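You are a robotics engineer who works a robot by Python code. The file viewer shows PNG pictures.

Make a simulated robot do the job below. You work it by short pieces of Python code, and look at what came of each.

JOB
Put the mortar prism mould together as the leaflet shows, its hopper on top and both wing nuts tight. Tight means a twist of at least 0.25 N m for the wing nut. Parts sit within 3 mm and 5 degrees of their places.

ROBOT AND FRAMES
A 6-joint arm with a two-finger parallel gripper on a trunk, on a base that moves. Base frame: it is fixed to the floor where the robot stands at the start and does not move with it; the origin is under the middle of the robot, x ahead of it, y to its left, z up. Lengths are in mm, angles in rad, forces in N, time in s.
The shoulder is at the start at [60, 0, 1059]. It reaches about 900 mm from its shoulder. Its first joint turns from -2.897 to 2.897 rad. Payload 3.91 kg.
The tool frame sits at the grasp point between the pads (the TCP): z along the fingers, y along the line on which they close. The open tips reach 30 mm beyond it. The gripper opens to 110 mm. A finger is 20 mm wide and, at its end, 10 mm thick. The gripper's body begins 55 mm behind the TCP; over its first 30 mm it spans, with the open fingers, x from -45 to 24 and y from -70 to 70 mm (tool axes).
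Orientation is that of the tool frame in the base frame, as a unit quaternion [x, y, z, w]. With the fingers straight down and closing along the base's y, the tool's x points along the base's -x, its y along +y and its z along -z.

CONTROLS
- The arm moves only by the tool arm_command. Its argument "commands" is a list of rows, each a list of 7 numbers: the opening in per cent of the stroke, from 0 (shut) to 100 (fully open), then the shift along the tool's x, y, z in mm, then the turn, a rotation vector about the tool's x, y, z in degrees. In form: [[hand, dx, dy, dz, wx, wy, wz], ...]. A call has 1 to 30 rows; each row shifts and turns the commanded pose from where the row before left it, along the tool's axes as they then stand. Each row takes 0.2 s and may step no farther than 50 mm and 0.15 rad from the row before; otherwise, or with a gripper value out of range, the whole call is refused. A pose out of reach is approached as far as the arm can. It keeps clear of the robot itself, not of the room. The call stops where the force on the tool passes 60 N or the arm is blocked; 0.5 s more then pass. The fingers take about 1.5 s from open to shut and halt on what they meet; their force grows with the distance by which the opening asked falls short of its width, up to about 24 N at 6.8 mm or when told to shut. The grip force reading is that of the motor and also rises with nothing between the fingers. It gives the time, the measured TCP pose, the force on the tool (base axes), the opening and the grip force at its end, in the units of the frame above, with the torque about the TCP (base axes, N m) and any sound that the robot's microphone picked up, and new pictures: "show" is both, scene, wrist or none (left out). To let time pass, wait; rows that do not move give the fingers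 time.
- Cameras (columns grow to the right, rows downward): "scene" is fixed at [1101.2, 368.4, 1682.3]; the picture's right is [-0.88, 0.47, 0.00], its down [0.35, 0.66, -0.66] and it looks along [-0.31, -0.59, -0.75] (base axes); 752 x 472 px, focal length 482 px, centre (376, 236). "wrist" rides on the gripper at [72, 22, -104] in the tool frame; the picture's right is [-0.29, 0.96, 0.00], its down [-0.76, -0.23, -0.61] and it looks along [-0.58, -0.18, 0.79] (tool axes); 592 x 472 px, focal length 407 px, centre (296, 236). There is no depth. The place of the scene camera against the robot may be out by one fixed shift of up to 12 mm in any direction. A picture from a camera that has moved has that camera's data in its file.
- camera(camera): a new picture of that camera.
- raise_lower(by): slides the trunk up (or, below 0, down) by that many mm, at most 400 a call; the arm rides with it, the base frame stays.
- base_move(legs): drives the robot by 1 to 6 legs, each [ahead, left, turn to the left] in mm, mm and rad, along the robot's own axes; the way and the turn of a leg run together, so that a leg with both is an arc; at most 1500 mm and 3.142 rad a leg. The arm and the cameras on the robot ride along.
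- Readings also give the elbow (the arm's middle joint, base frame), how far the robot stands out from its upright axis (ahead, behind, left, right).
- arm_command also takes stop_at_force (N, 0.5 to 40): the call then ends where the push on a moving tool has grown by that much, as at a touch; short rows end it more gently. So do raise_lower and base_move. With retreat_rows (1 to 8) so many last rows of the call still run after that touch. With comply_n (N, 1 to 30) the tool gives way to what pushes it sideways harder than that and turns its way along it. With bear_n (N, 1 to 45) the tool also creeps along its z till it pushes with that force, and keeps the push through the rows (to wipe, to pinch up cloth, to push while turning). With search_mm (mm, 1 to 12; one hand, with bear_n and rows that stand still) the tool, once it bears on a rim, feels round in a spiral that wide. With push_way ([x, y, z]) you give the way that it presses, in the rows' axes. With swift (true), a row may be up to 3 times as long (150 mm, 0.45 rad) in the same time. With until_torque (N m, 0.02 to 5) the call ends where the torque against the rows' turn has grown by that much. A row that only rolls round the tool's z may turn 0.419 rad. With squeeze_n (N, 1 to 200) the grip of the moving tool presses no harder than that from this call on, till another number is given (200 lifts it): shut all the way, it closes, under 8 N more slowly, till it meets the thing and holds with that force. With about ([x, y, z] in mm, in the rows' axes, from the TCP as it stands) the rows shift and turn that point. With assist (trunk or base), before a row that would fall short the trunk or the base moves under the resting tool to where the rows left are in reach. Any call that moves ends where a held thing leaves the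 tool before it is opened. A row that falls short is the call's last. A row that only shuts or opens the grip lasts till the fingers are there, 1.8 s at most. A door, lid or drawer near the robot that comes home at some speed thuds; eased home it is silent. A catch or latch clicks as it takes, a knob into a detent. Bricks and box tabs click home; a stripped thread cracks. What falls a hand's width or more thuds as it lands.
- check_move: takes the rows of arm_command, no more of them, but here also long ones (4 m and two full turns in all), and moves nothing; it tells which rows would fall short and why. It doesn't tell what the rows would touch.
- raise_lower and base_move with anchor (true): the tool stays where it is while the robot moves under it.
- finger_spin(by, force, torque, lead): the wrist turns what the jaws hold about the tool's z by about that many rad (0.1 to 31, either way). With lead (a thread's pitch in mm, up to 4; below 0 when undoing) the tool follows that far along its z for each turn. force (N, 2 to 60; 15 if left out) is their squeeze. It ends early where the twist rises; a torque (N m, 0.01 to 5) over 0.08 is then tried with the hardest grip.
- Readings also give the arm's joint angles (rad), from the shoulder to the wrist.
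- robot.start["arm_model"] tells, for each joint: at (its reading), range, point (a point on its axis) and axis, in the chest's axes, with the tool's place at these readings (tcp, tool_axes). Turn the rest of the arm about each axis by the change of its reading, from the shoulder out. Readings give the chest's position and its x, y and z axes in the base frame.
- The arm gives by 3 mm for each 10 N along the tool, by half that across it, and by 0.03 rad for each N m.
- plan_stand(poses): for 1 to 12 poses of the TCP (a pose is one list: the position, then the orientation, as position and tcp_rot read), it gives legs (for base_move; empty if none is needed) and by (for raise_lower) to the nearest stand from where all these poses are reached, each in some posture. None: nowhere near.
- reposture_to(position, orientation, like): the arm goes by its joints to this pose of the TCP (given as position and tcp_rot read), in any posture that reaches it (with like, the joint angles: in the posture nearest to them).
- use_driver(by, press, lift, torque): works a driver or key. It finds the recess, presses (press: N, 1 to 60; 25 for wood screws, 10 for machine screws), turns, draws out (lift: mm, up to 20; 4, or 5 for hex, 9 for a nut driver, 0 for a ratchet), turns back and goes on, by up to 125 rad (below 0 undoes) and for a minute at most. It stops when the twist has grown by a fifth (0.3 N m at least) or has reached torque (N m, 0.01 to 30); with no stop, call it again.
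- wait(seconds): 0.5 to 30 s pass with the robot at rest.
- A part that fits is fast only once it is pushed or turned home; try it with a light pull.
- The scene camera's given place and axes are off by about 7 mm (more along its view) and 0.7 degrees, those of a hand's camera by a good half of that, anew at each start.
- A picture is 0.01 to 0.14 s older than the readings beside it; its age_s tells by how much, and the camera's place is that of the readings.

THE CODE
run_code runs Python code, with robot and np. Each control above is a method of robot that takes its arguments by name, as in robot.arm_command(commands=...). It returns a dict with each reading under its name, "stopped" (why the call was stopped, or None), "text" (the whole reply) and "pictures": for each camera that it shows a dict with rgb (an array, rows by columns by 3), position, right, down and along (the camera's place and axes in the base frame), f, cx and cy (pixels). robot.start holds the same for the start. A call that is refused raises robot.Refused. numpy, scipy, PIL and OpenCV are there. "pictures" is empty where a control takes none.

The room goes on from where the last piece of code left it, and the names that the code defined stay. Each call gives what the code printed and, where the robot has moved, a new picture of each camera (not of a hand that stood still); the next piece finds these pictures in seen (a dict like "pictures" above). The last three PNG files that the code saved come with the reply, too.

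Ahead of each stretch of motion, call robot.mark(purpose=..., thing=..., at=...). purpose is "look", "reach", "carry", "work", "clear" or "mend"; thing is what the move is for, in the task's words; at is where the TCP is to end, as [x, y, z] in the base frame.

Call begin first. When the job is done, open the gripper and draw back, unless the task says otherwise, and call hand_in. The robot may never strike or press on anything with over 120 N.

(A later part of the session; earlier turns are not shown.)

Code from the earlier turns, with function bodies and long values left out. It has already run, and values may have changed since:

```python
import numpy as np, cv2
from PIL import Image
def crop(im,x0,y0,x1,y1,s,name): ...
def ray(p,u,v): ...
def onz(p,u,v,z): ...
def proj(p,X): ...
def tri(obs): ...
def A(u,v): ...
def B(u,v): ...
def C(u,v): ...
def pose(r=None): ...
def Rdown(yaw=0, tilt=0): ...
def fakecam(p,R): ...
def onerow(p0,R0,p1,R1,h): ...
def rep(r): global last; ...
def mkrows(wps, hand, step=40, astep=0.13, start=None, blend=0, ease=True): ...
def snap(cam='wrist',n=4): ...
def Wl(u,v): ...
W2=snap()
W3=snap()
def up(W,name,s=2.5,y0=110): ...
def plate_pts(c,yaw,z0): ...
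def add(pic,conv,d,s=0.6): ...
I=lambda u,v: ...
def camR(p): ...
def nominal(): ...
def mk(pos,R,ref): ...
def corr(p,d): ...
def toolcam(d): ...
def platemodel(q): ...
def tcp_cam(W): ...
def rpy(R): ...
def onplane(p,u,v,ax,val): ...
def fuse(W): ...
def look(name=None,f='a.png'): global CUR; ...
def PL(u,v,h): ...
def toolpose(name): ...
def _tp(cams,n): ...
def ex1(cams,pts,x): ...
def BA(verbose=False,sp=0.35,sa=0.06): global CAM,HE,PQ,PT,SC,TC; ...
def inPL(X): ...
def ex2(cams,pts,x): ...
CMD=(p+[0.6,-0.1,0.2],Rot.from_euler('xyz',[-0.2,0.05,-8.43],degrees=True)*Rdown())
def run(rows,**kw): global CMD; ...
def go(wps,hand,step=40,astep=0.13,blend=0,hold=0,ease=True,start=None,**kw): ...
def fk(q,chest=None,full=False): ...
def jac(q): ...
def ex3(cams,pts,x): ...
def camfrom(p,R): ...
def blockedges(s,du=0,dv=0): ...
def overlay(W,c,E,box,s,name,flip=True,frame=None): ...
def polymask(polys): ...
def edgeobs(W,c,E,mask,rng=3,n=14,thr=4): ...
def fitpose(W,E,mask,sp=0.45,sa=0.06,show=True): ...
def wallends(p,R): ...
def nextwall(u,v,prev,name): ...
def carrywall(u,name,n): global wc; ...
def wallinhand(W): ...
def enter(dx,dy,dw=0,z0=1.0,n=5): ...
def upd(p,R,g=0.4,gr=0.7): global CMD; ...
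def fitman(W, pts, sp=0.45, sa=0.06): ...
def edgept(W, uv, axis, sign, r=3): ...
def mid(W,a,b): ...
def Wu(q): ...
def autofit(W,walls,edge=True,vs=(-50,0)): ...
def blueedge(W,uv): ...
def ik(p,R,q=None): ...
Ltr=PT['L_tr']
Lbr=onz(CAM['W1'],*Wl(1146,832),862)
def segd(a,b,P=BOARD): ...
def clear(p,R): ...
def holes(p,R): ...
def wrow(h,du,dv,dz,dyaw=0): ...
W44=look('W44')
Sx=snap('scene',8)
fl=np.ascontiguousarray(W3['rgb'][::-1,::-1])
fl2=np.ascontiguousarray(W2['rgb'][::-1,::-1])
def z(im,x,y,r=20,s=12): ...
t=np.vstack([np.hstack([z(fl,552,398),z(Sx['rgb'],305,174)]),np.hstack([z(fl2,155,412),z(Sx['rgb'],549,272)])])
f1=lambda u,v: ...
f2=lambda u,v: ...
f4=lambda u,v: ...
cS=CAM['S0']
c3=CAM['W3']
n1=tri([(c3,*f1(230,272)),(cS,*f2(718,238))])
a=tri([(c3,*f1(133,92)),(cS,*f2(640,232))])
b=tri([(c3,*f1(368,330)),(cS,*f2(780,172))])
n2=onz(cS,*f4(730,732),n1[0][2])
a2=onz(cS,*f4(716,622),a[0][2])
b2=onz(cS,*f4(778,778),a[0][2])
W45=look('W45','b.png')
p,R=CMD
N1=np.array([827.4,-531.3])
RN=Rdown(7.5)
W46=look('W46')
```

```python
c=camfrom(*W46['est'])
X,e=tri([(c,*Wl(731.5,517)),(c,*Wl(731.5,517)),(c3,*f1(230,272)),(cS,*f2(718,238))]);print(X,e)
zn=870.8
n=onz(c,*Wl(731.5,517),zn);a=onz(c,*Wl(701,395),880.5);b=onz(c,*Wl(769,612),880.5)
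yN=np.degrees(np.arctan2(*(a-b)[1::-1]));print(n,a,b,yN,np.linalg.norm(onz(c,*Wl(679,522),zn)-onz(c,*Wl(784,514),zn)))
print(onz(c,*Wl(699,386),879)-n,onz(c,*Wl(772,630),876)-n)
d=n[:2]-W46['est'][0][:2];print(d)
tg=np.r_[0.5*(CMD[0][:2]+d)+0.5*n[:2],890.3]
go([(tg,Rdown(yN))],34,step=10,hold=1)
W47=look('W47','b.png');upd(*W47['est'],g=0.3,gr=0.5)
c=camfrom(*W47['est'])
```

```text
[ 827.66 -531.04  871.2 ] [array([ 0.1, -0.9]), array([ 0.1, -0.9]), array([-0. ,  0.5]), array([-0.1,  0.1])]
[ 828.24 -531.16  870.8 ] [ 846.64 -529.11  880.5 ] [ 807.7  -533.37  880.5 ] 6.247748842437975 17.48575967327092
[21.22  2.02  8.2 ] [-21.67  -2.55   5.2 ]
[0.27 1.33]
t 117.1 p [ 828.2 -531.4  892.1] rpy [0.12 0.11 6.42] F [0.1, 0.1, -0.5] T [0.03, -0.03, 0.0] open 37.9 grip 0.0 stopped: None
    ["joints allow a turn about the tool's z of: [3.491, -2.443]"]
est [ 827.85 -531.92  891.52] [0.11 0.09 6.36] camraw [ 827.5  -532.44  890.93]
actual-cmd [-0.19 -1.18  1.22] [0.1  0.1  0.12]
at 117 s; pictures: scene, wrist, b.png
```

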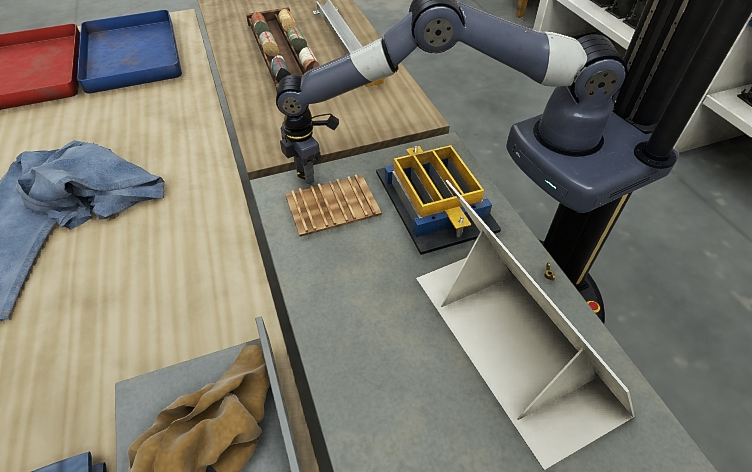

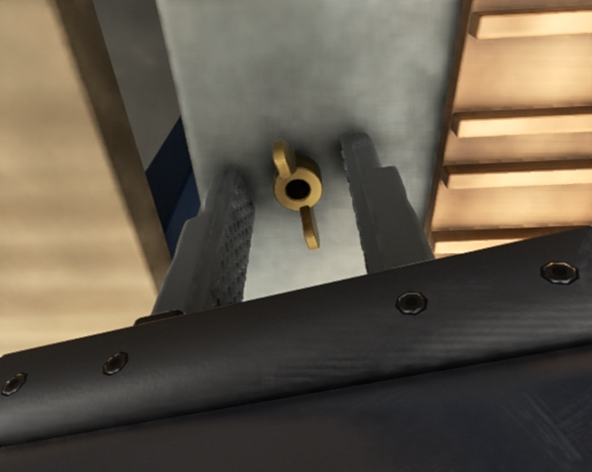

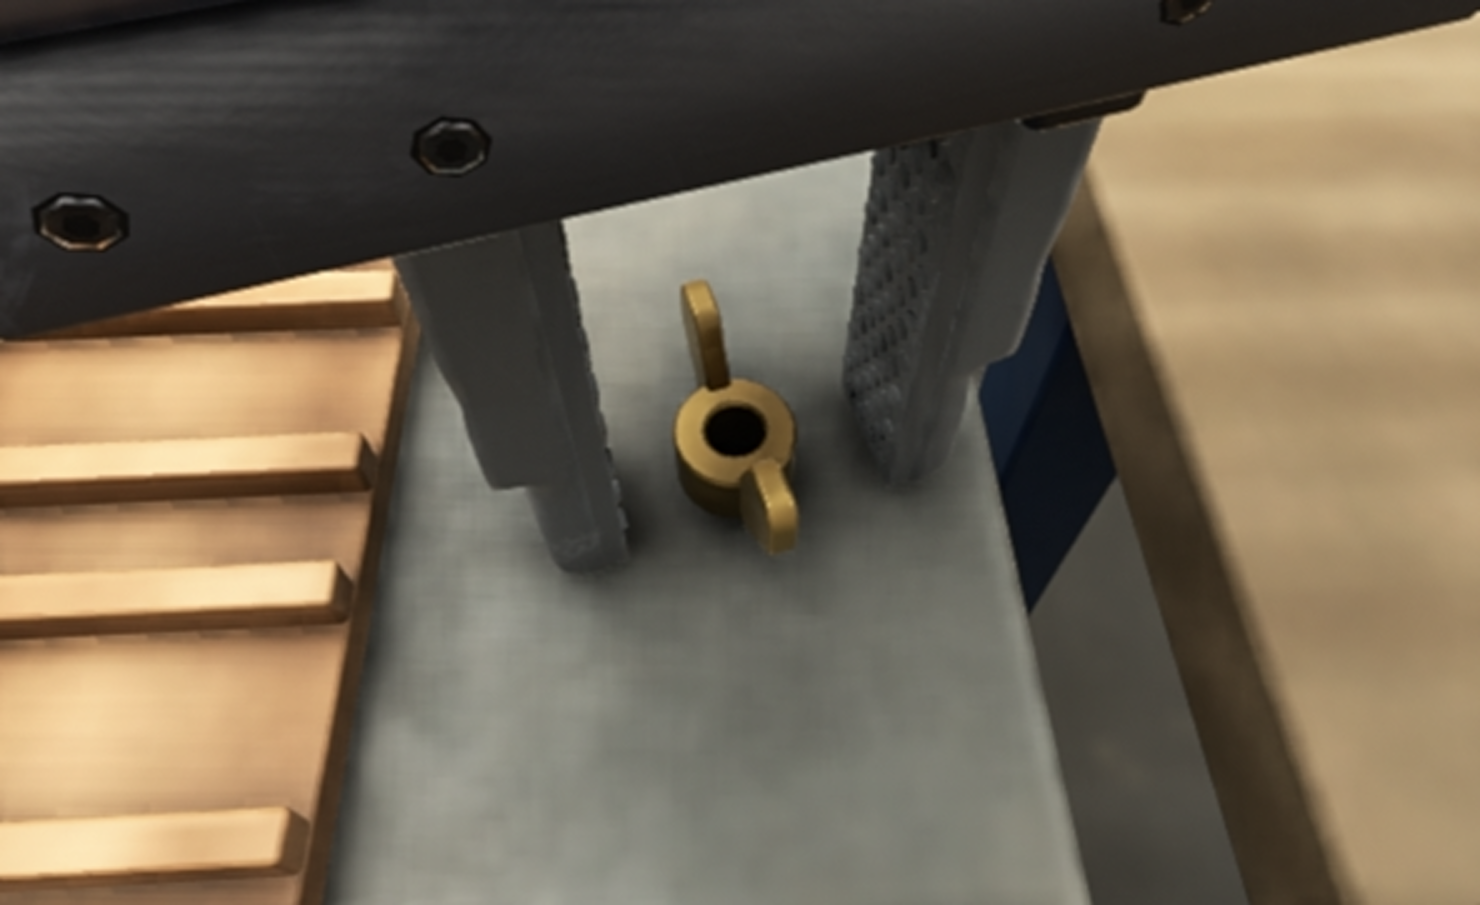

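```python
zt_=W47['est'][0][2]-zn
nt=onz(TC,*Wl(735.5,430.5),zt_);print(nt,np.linalg.norm(onz(TC,*Wl(674,436),zt_)-onz(TC,*Wl(797,426),zt_)))
assert abs(nt[0])<0.8
run([[0,0,0,0,0,0,0]])
W48=look('W48','b.png')
SR=PL(0,-128,58);print(SR)
robot.mark(purpose='carry',thing='first wing nut',at=(SR+[0,0,32]).tolist())
p,R=CMD
RS=Rdown(125)
go([(p+[0,0,30],R),(np.r_[SR[:2]+[40,-15],995],RS),(np.r_[SR[:2],990],RS),(np.r_[SR[:2],982],RS)],0,step=26,astep=0.145,blend=10,hold=1)
W49=look('W49');upd(*W49['est'],g=0.3,gr=0.5)
```

```text
[ 0.02  0.56 20.72] 17.73030397842849
t 117.9 p [ 828.1 -531.2  892.3] rpy [-0.13 -0.22  6.07] F [-1.4, -0.1, 0.3] T [-0.02, 0.03, 0.01] open 17.0 grip 23.9 stopped: None
    ['mean force: [0.21, 0.06, 0.28]', "joints allow a turn about the tool's z of: [3.491, -2.443]"]
est [ 828.06 -531.82  891.9 ] [-0.12 -0.22  6.06] camraw [ 828.02 -532.44  891.5 ]
[ 564.05 -431.61  928.17]
t 123.0 p [ 563.1 -431.3  981.3] rpy [ -0.25  -0.26 124.97] F [0.1, 0.3, 0.8] T [0.01, 0.05, -0.03] open 17.0 grip 24.0 stopped: None
    ["joints allow a turn about the tool's z of: [5.585, -0.175]"]
est [ 561.56 -431.62  980.52] [ -0.31  -0.27 125.  ] camraw [ 560.01 -431.94  979.74]
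actual-cmd [-2.49 -0.01 -1.48] [ 0.4 -0.1 -0. ]
at 123 s; pictures: scene, wrist, b.png, a.png
```

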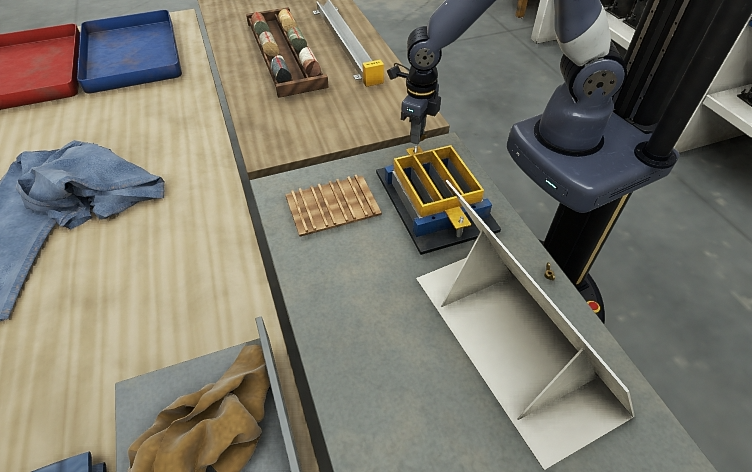

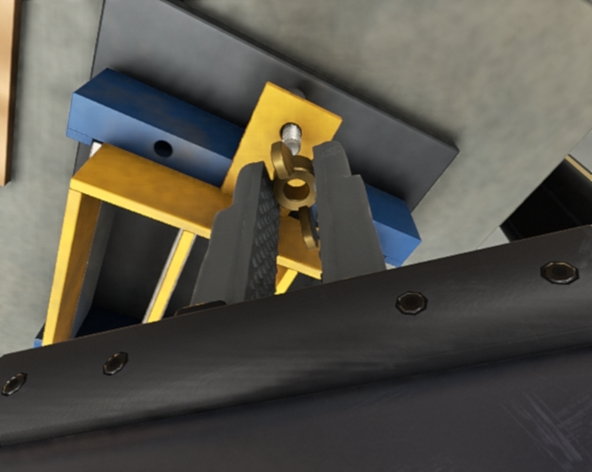

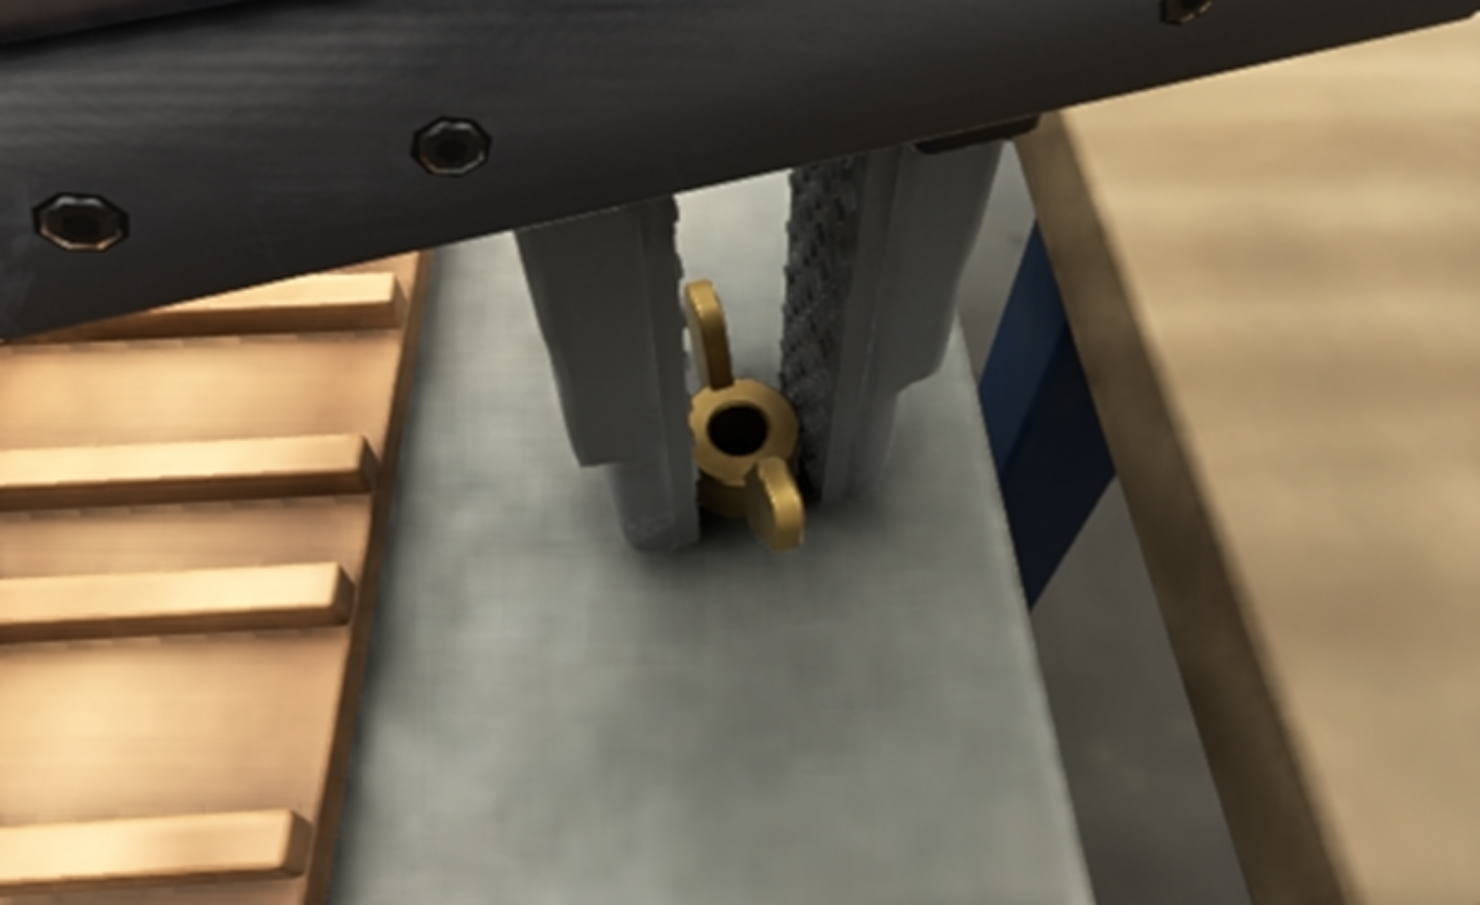

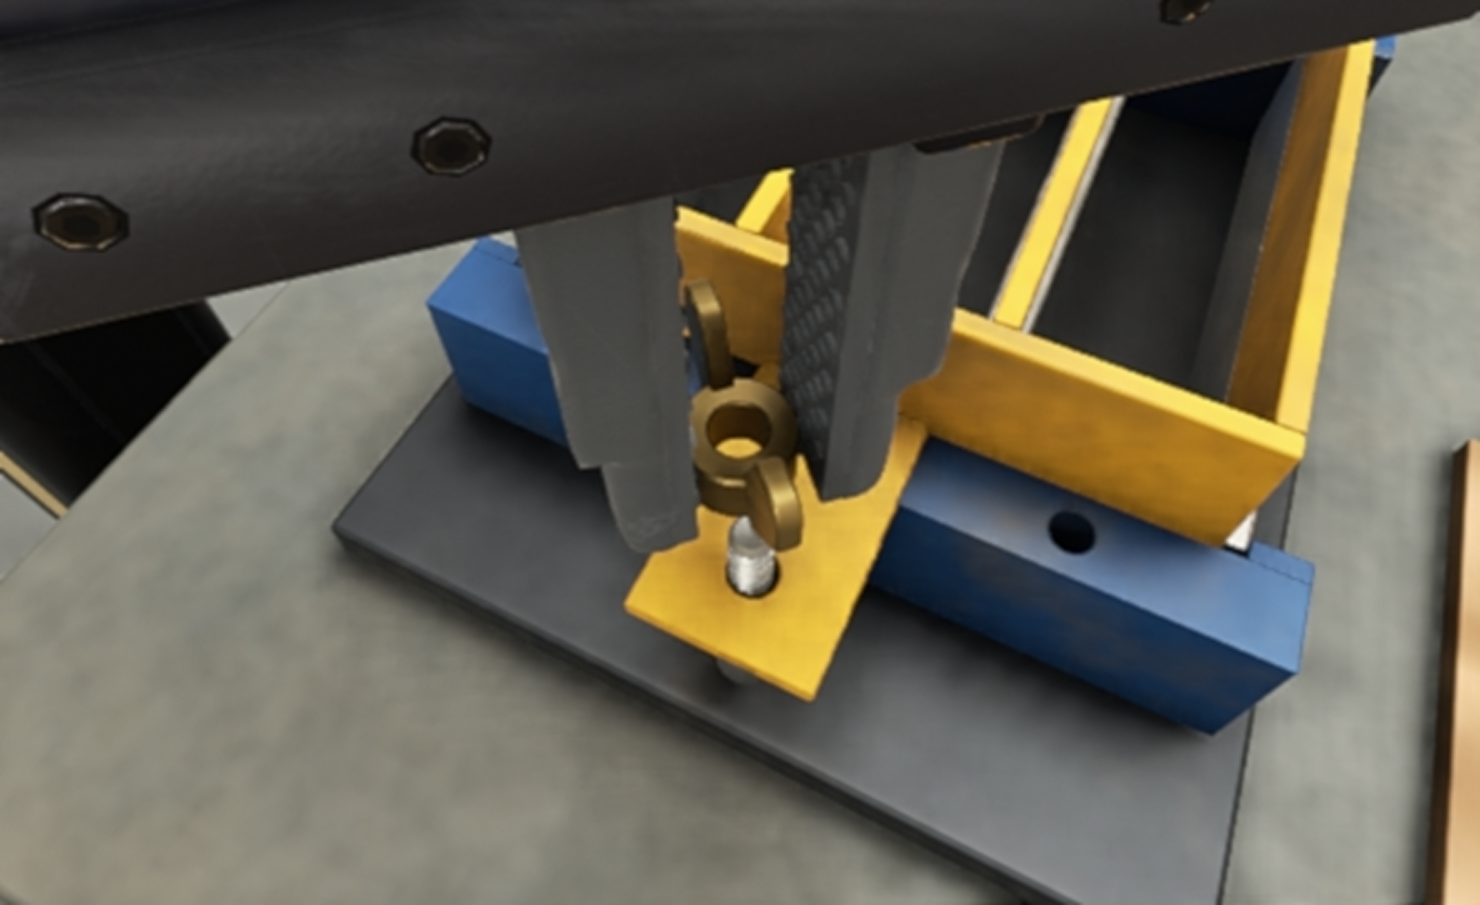

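```python
def P2(uv,X): return [(uv,X[2],0,X[0]),(uv,X[2],1,X[1])]
pts=P2((752,573),(0.5,-128.3,44))+P2((1072,532),(50,-93.4,40))+P2((333,527),(-98.6,-143.7,0))
p,R=fitman(W49,pts,sp=0.7)
nb=onz(TC,*Wl(738,429),zt_+0.3);print(nb);nb=nb+[0,0,12]
print(p,rpy(R),inPL(p+R.apply(nb)),inPL(CMD[0]))
c=camfrom(p,R)
def circ(u,v,h,r): 
    a=np.linspace(0,2*np.pi,7);return [((u+r*np.cos(a[i]),v+r*np.sin(a[i]),h),(u+r*np.cos(a[i+1]),v+r*np.sin(a[i+1]),h)) for i in range(6)]
def ring(u,v,h,r): return [((u+r*np.cos(a),v+r*np.sin(a),h),)*2 for a in np.linspace(0,2*np.pi,30)]
overlay(W49,c,ring(0,-128,58,3.3)+ring(0,-128,44,4),(255,100,335,215),9,'a.png')
```

```text
delta [-0.12  0.72  0.16  0.01  0.   -0.  ] res [-0.04 -0.22  0.11  0.06  0.01 -0.07]
[-0.28  0.09 21.02]
[ 561.44 -430.89  980.68] [ -0.31  -0.28 124.99] [  -2.92 -127.29   77.49] [  -0.74 -128.11  111.38]
at 123 s; pictures: a.png
```

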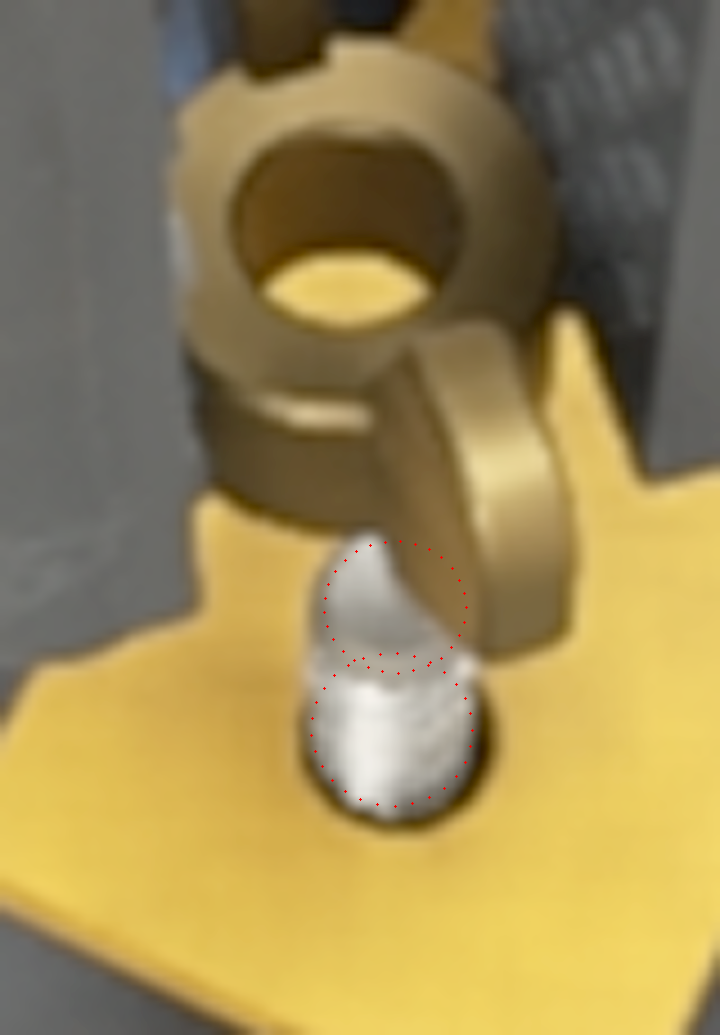

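```python
CMD=(p+[0.6,0,0.3],CMD[1])
go([(PL(0,-128,61.5)-RS.apply(nb),RS)],0,step=8,hold=1)
W50=look('W50')
c=camfrom(*W50['est'])
print([Wu(proj(c,PL(*X))) for X in[(50,-93.4,40),(-98.6,-143.7,0)]])
print([inPL(onz(camfrom(p,R),*Wl(*uv),PQ[2]+h)) for uv,h in[((624,603),44),((812,697),44),((427,303),40),((1298,672),40)]])
```

```text
t 124.1 p [ 566.2 -430.1  964.7] rpy [ -0.01   0.51 125.08] F [0.3, -1.2, -0.6] T [-0.01, 0.06, -0.01] open 17.0 grip 23.9 stopped: None
    ["joints allow a turn about the tool's z of: [5.585, -0.349]"]
est [ 565.17 -430.4   964.11] [  0.03   0.4  124.95] camraw [ 564.15 -430.7   963.52]
[(np.float64(1074.342514799006), np.float64(482.6475751178361)), (np.float64(294.7506297711052), np.float64(485.3689340515849))]
[array([ -17.26, -143.34,   44.  ]), array([  18.7 , -143.64,   44.  ]), array([ -91.19, -102.06,   40.  ]), array([  91.8 , -101.89,   40.  ])]
at 124 s; pictures: scene, wrist, a.png
```

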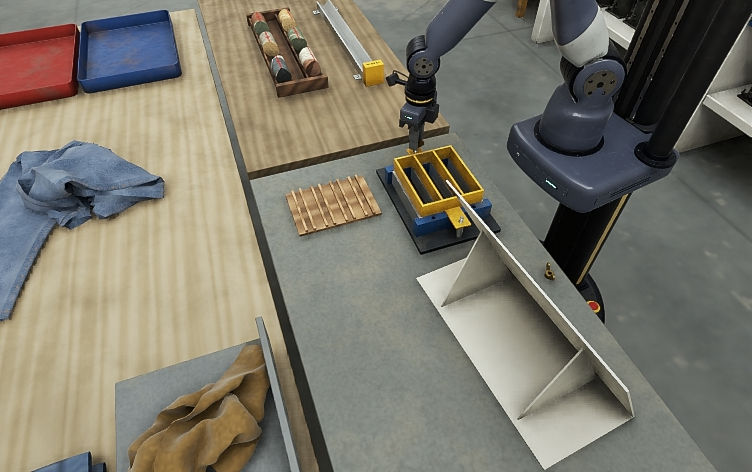

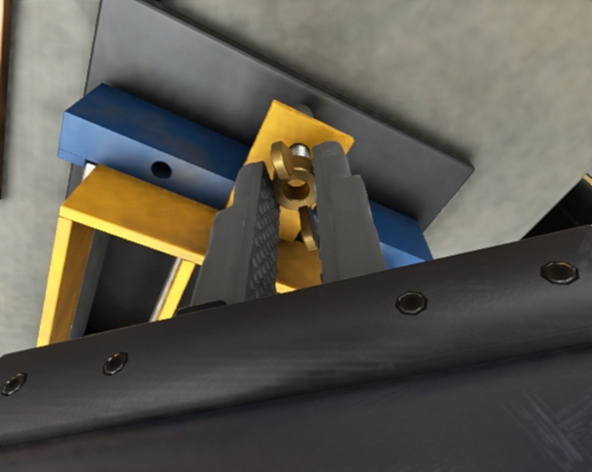

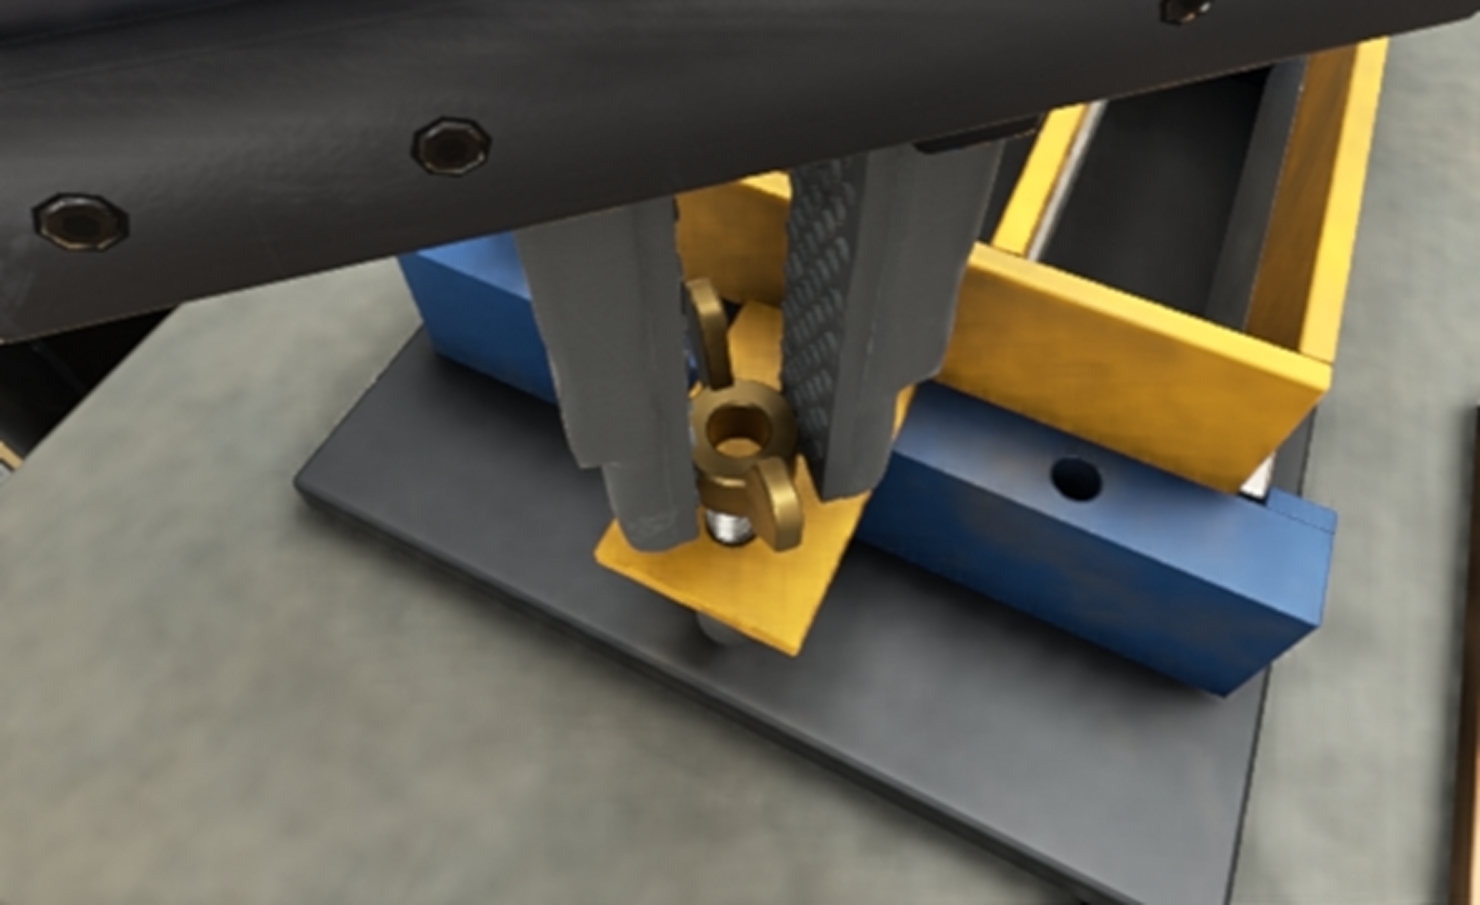

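```python
pts=P2((594,554),(-17.26,-143.34,44))+P2((796,652),(18.7,-143.64,44))+P2((1076.5,479),(50,-93.4,40))+P2((294,481),(-98.6,-143.7,0))+P2((1320,625),(91.8,-101.9,40))
p,R=fitman(W50,pts,sp=0.7);m=inPL(p+R.apply(nb));print(p,rpy(R),m)
row=wrow(0,-0.9*m[0],-0.9*(m[1]+128),-1.2)
row[4:7]=(0.6*np.degrees((R.inv()*RS).as_rotvec())).tolist()
r=run([row]+[[0,0,0,1.2,0,0,0]]*8,stop_at_force=4)
W51=look('W51');print(inPL(W51['est'][0]+W51['est'][1].apply(nb)))
```

```text
delta [-0.02 -0.38 -0.71 -0.01 -0.01  0.01] res [ 0.09 -0.16  0.1  -0.01  0.13  0.05 -0.31  0.18 -0.02  0.06]
[ 565.16 -430.78  963.4 ] [  0.02   0.41 124.95] [   0.88 -127.07   60.21]
t 126.4 p [ 564.5 -432.5  953.3] rpy [  0.11  -0.2  124.97] F [0.2, 3.2, 0.7] T [0.06, -0.02, 0.06] open 17.0 grip 24.4 stopped: None
    ["joints allow a turn about the tool's z of: [5.585, -0.175]"]
est [ 564.13 -432.7   952.46] [  0.07  -0.15 124.91] camraw [ 563.76 -432.9   951.61]
[  -0.11 -128.9    49.27]
at 126 s; pictures: scene, wrist, a.png
```

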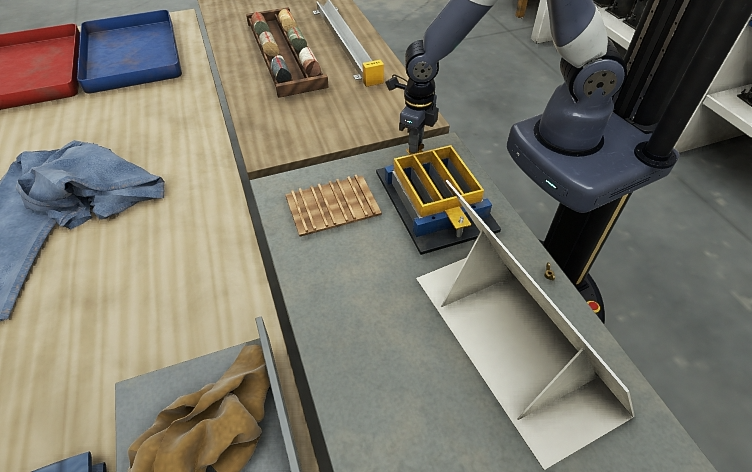

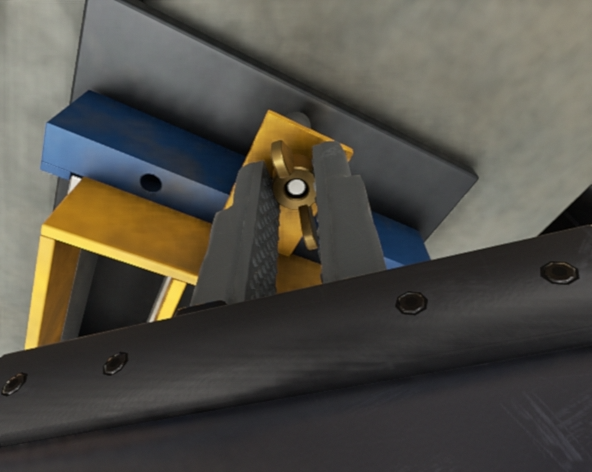

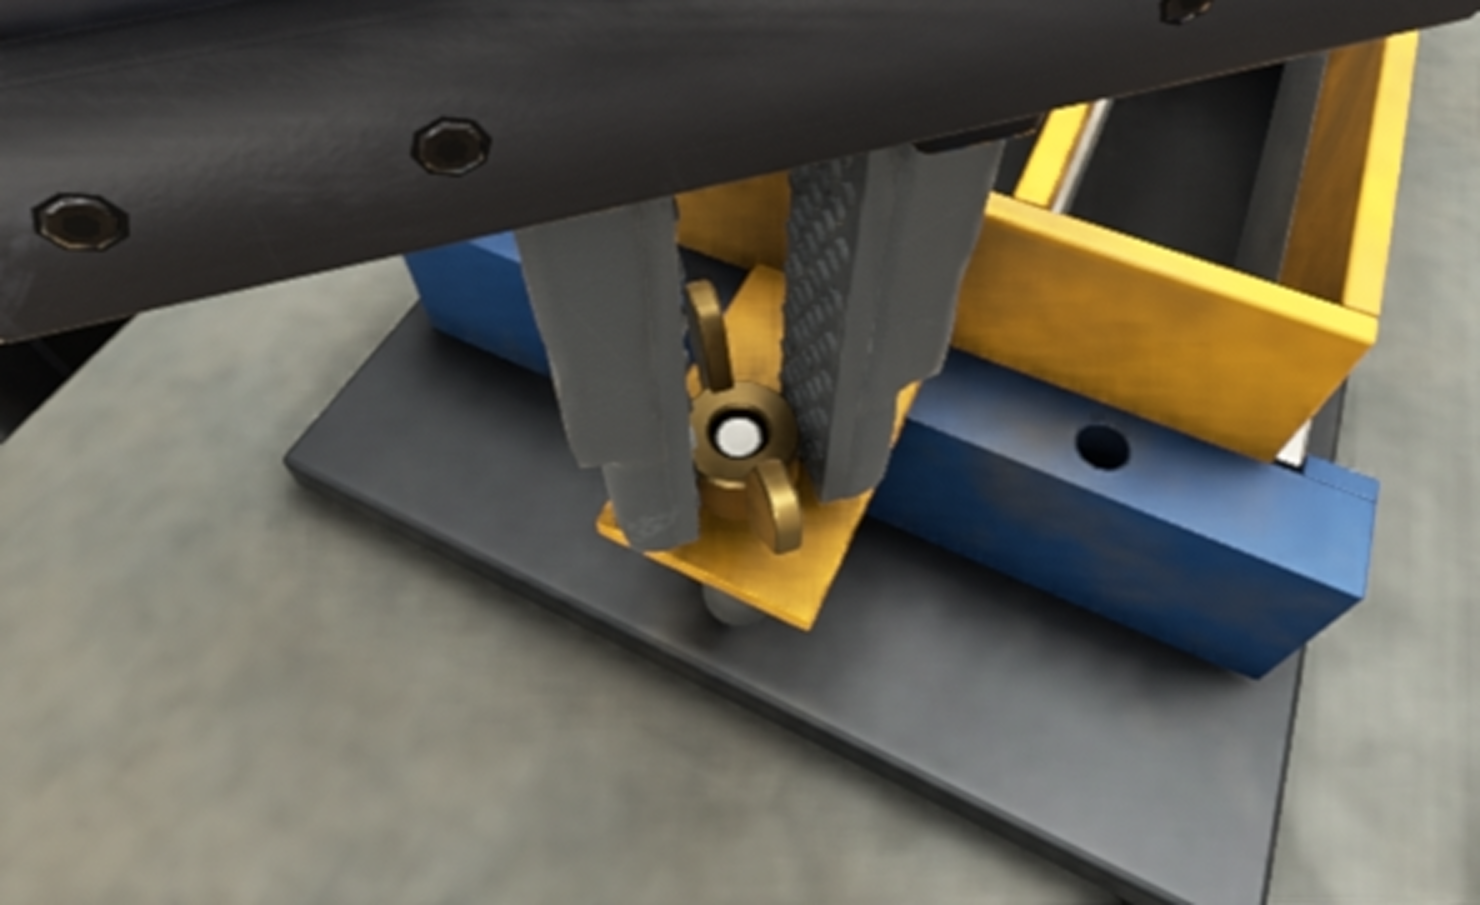

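```python
r=run([wrow(0,0,0.7,-0.8)]+[[0,0,0,1.0,0,0,0]]*7,stop_at_force=4)
W52=look('W52');print(inPL(W52['est'][0]+W52['est'][1].apply(nb)))
```

```text
t 127.5 p [ 564.5 -432.4  953.3] rpy [  0.11  -0.2  124.87] F [-1.5, 0.5, 0.7] T [0.0, 0.01, -0.02] open 17.0 grip 24.4 stopped: stopped in row 3: the force on the tool changed by as much as was asked; the commanded pose now lies on the row's line, as far along as the tool got
    ["joints allow a turn about the tool's z of: [5.585, -0.175]", "stopped in row 3: the force on the tool changed by as much as was asked; the commanded pose now lies on the row's line, as far along as the tool got"]
est [ 564.15 -432.59  952.48] [  0.11  -0.14 124.87] camraw [ 563.8  -432.79  951.66]
[  -0.12 -128.81   49.29]
at 127 s; pictures: scene, wrist, a.png
```

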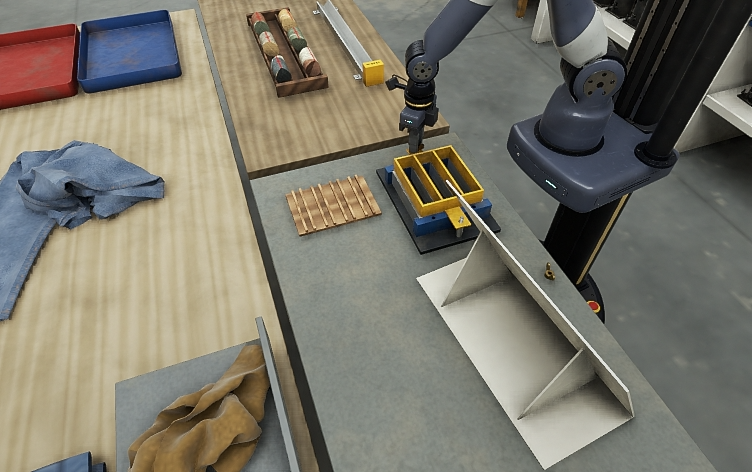

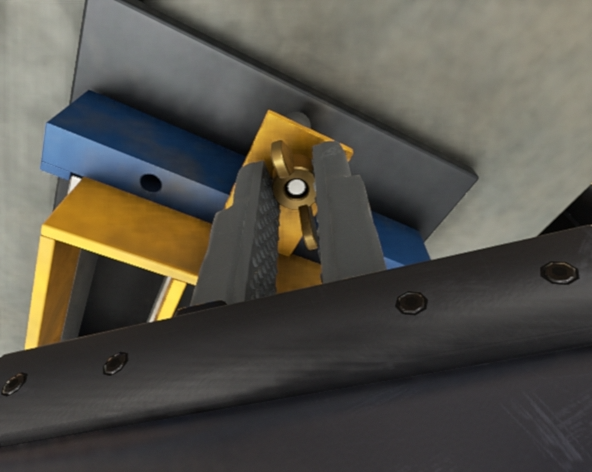

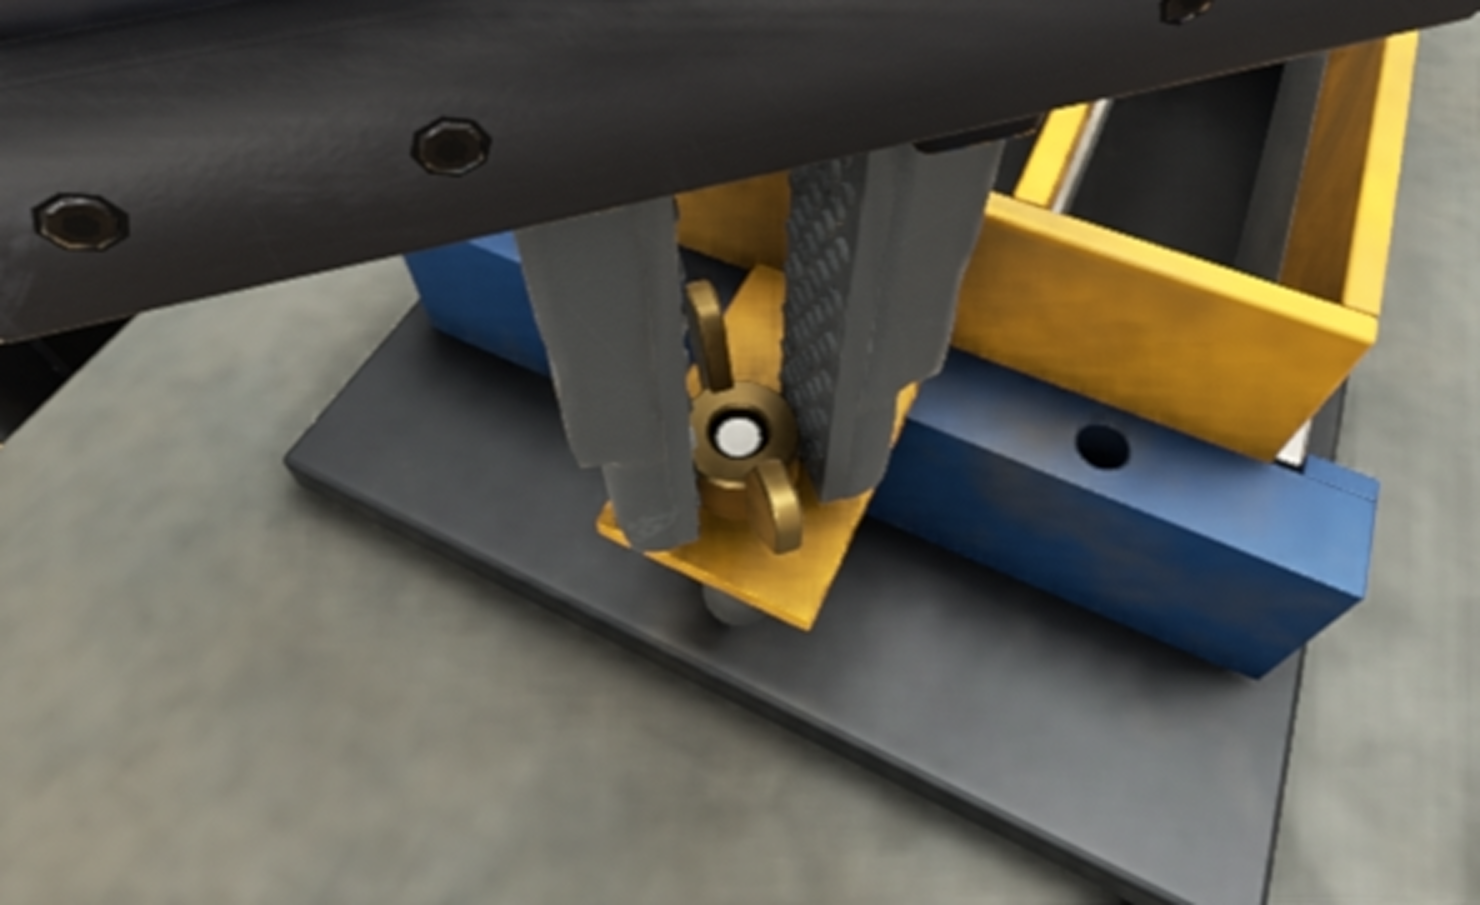

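```python
robot.mark(purpose='work',thing='first wing nut',at=[564.1,-432,947.5])
r=run([[0,0,0,0,0,0,12]]+[[0,0,0,0,0,0,23.9]]*12+[[0,0,0,0,0,0,12]],bear_n=3,until_torque=0.3)
W53=look('W53');print(inPL(W53['est'][0]+W53['est'][1].apply(nb)),r['joint angles'])
```

```text
t 131.1 p [ 564.8 -432.1  951.5] rpy [ -0.22  -0.13 173.81] F [0.7, 2.5, 1.0] T [0.0, 0.01, 0.02] open 16.9 grip 23.9 stopped: None
    ["joints allow a turn about the tool's z of: [0.175, -5.76]"]
est [ 564.97 -432.26  951.23] [ -0.22  -0.04 173.85] camraw [ 565.14 -432.42  950.95]
[   0.7  -128.49   48.04] [0.513, 0.658, 0.0, 1.876, 0.007, 0.607, 2.733]
at 131 s; pictures: scene, wrist, a.png
```

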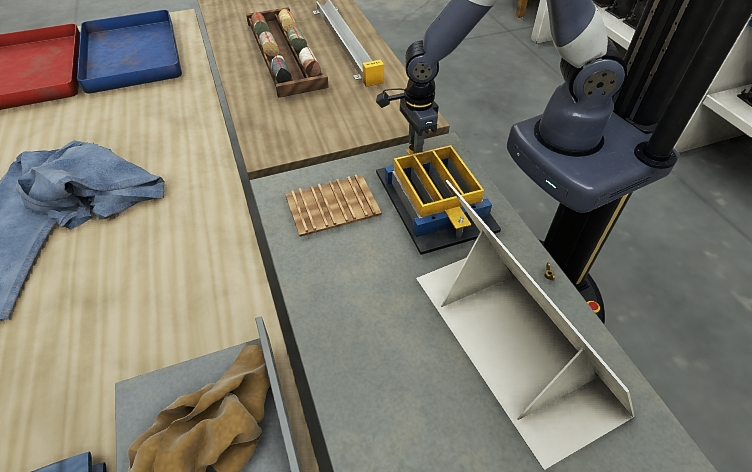

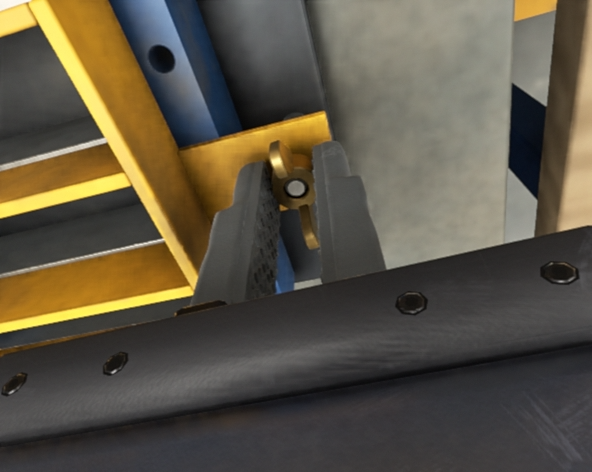

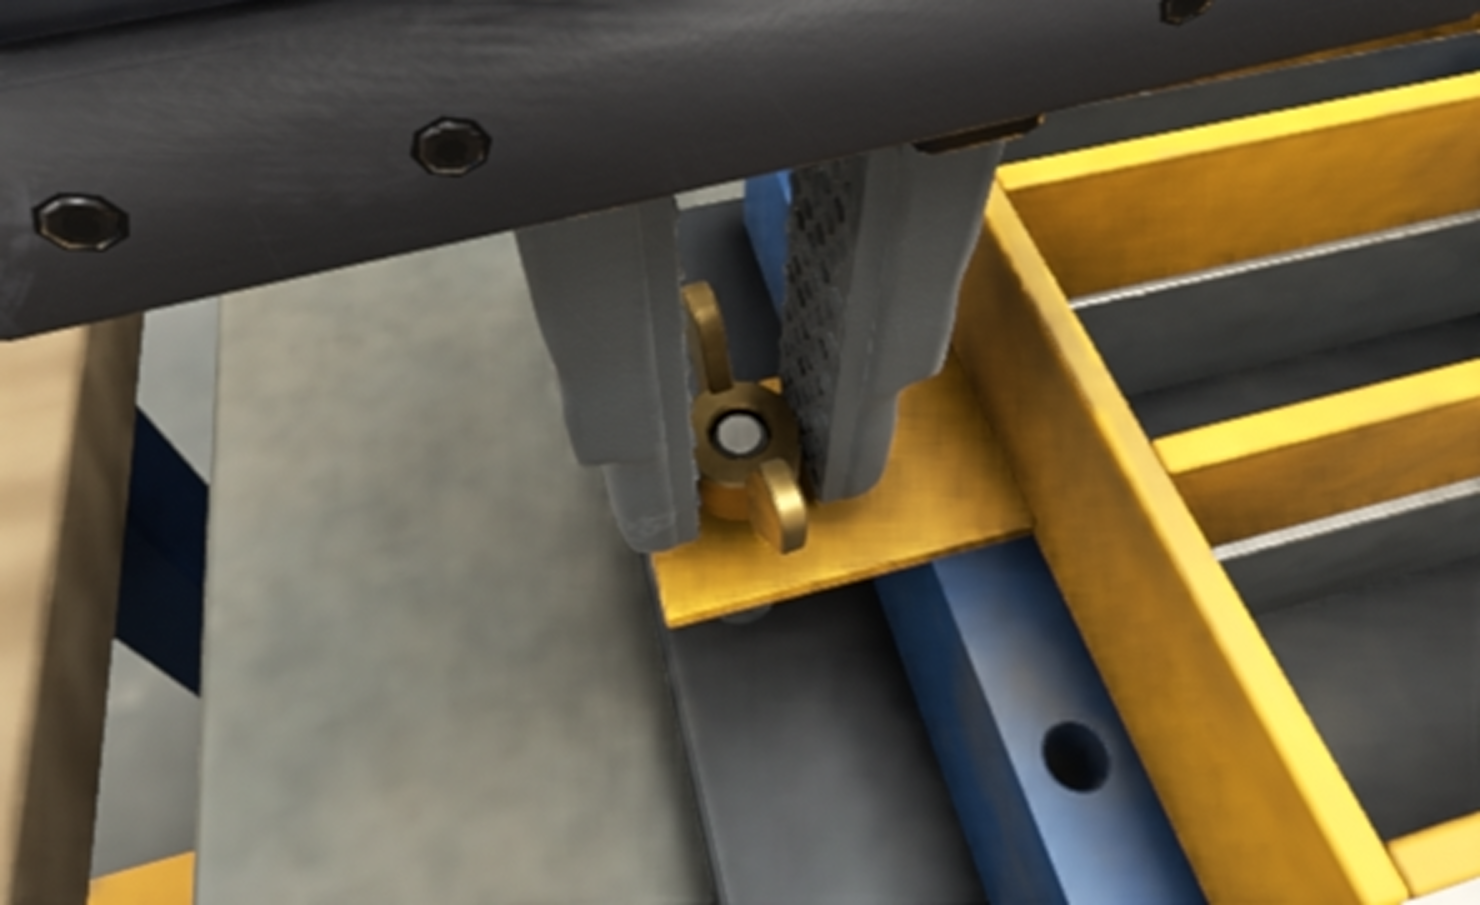

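```python
def turnrows(h,deg):
    n=int(np.ceil(abs(deg)/23.9));return [[h,0,0,0,0,0,deg/n]]*n
def back(xy,deg=180,op=46):
    global CMD
    r=run([[op,0,0,0,0,0,0]])
    assert r['opening']>48 and not r['stopped']
    W=look(None,None);p,R=W['est']
    d=R.inv().apply(np.r_[0.6*(np.array(xy)-p[:2]),0]);z=R.inv().apply([0,0,-1]);w=0.6*np.degrees(np.cross([0,0,1],z))
    r=run([[op,*d.tolist(),w[0],w[1],-7]]+turnrows(op,-(deg-7)))
    assert not r['stopped']
    return r
def fwd(deg=180,tq=0.3):
    r=run([[0,0,0,0,0,0,0]])
    assert r['opening']<19
    return run(turnrows(0,deg),bear_n=2,until_torque=tq)
AX=np.array([564.5,-431.9])
back(AX)
W54=look('W54','b.png')
r=fwd()
W55=look('W55');print(inPL(W55['est'][0]+W55['est'][1].apply(nb)),r['joint angles'])
```

```text
t 131.9 p [ 564.8 -430.8  950.5] rpy [ -0.23   0.1  174.15] F [-0.2, -0.6, 0.0] T [0.03, -0.04, -0.04] open 51.1 grip 0.2 stopped: None
    ['mean force: [-0.07, 0.71, 0.26]', "joints allow a turn about the tool's z of: [0.175, -5.76]"]
est [ 564.33 -431.47  950.38] [ -0.23  -0.02 174.15] camraw [ 563.85 -432.14  950.26]
t 134.1 p [ 565.  -430.8  950.6] rpy [ 0.12 -0.11 -5.96] F [0.0, 0.0, 0.0] T [-0.02, 0.0, -0.01] open 51.1 grip 0.1 stopped: None
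    ["joints allow a turn about the tool's z of: [3.316, -2.618]"]
est [ 564.82 -431.81  950.29] [ 0.15 -0.18 -5.92] camraw [ 564.65 -432.83  949.98]
t 135.1 p [ 565.4 -431.   951.4] rpy [ 0.11  0.01 -6.07] F [0.9, 2.7, -0.4] T [0.02, -0.05, -0.01] open 17.1 grip 24.1 stopped: None
    ['mean force: [0.03, 0.39, -0.25]', "joints allow a turn about the tool's z of: [3.316, -2.618]"]
t 137.4 p [ 563.5 -431.2  950.1] rpy [  0.03  -0.46 173.58] F [-5.5, 3.2, 1.7] T [0.03, 0.05, 0.0] open 17.1 grip 24.3 stopped: None
    ["joints allow a turn about the tool's z of: [0.175, -5.76]"]
est [ 562.77 -431.67  950.19] [  0.01  -0.48 173.61] camraw [ 562.05 -432.14  950.29]
[  -1.8  -128.36   47.01] [0.511, 0.665, 0.0, 1.876, -0.003, 0.609, 2.747]
at 137 s; pictures: scene, wrist, b.png, a.png
```

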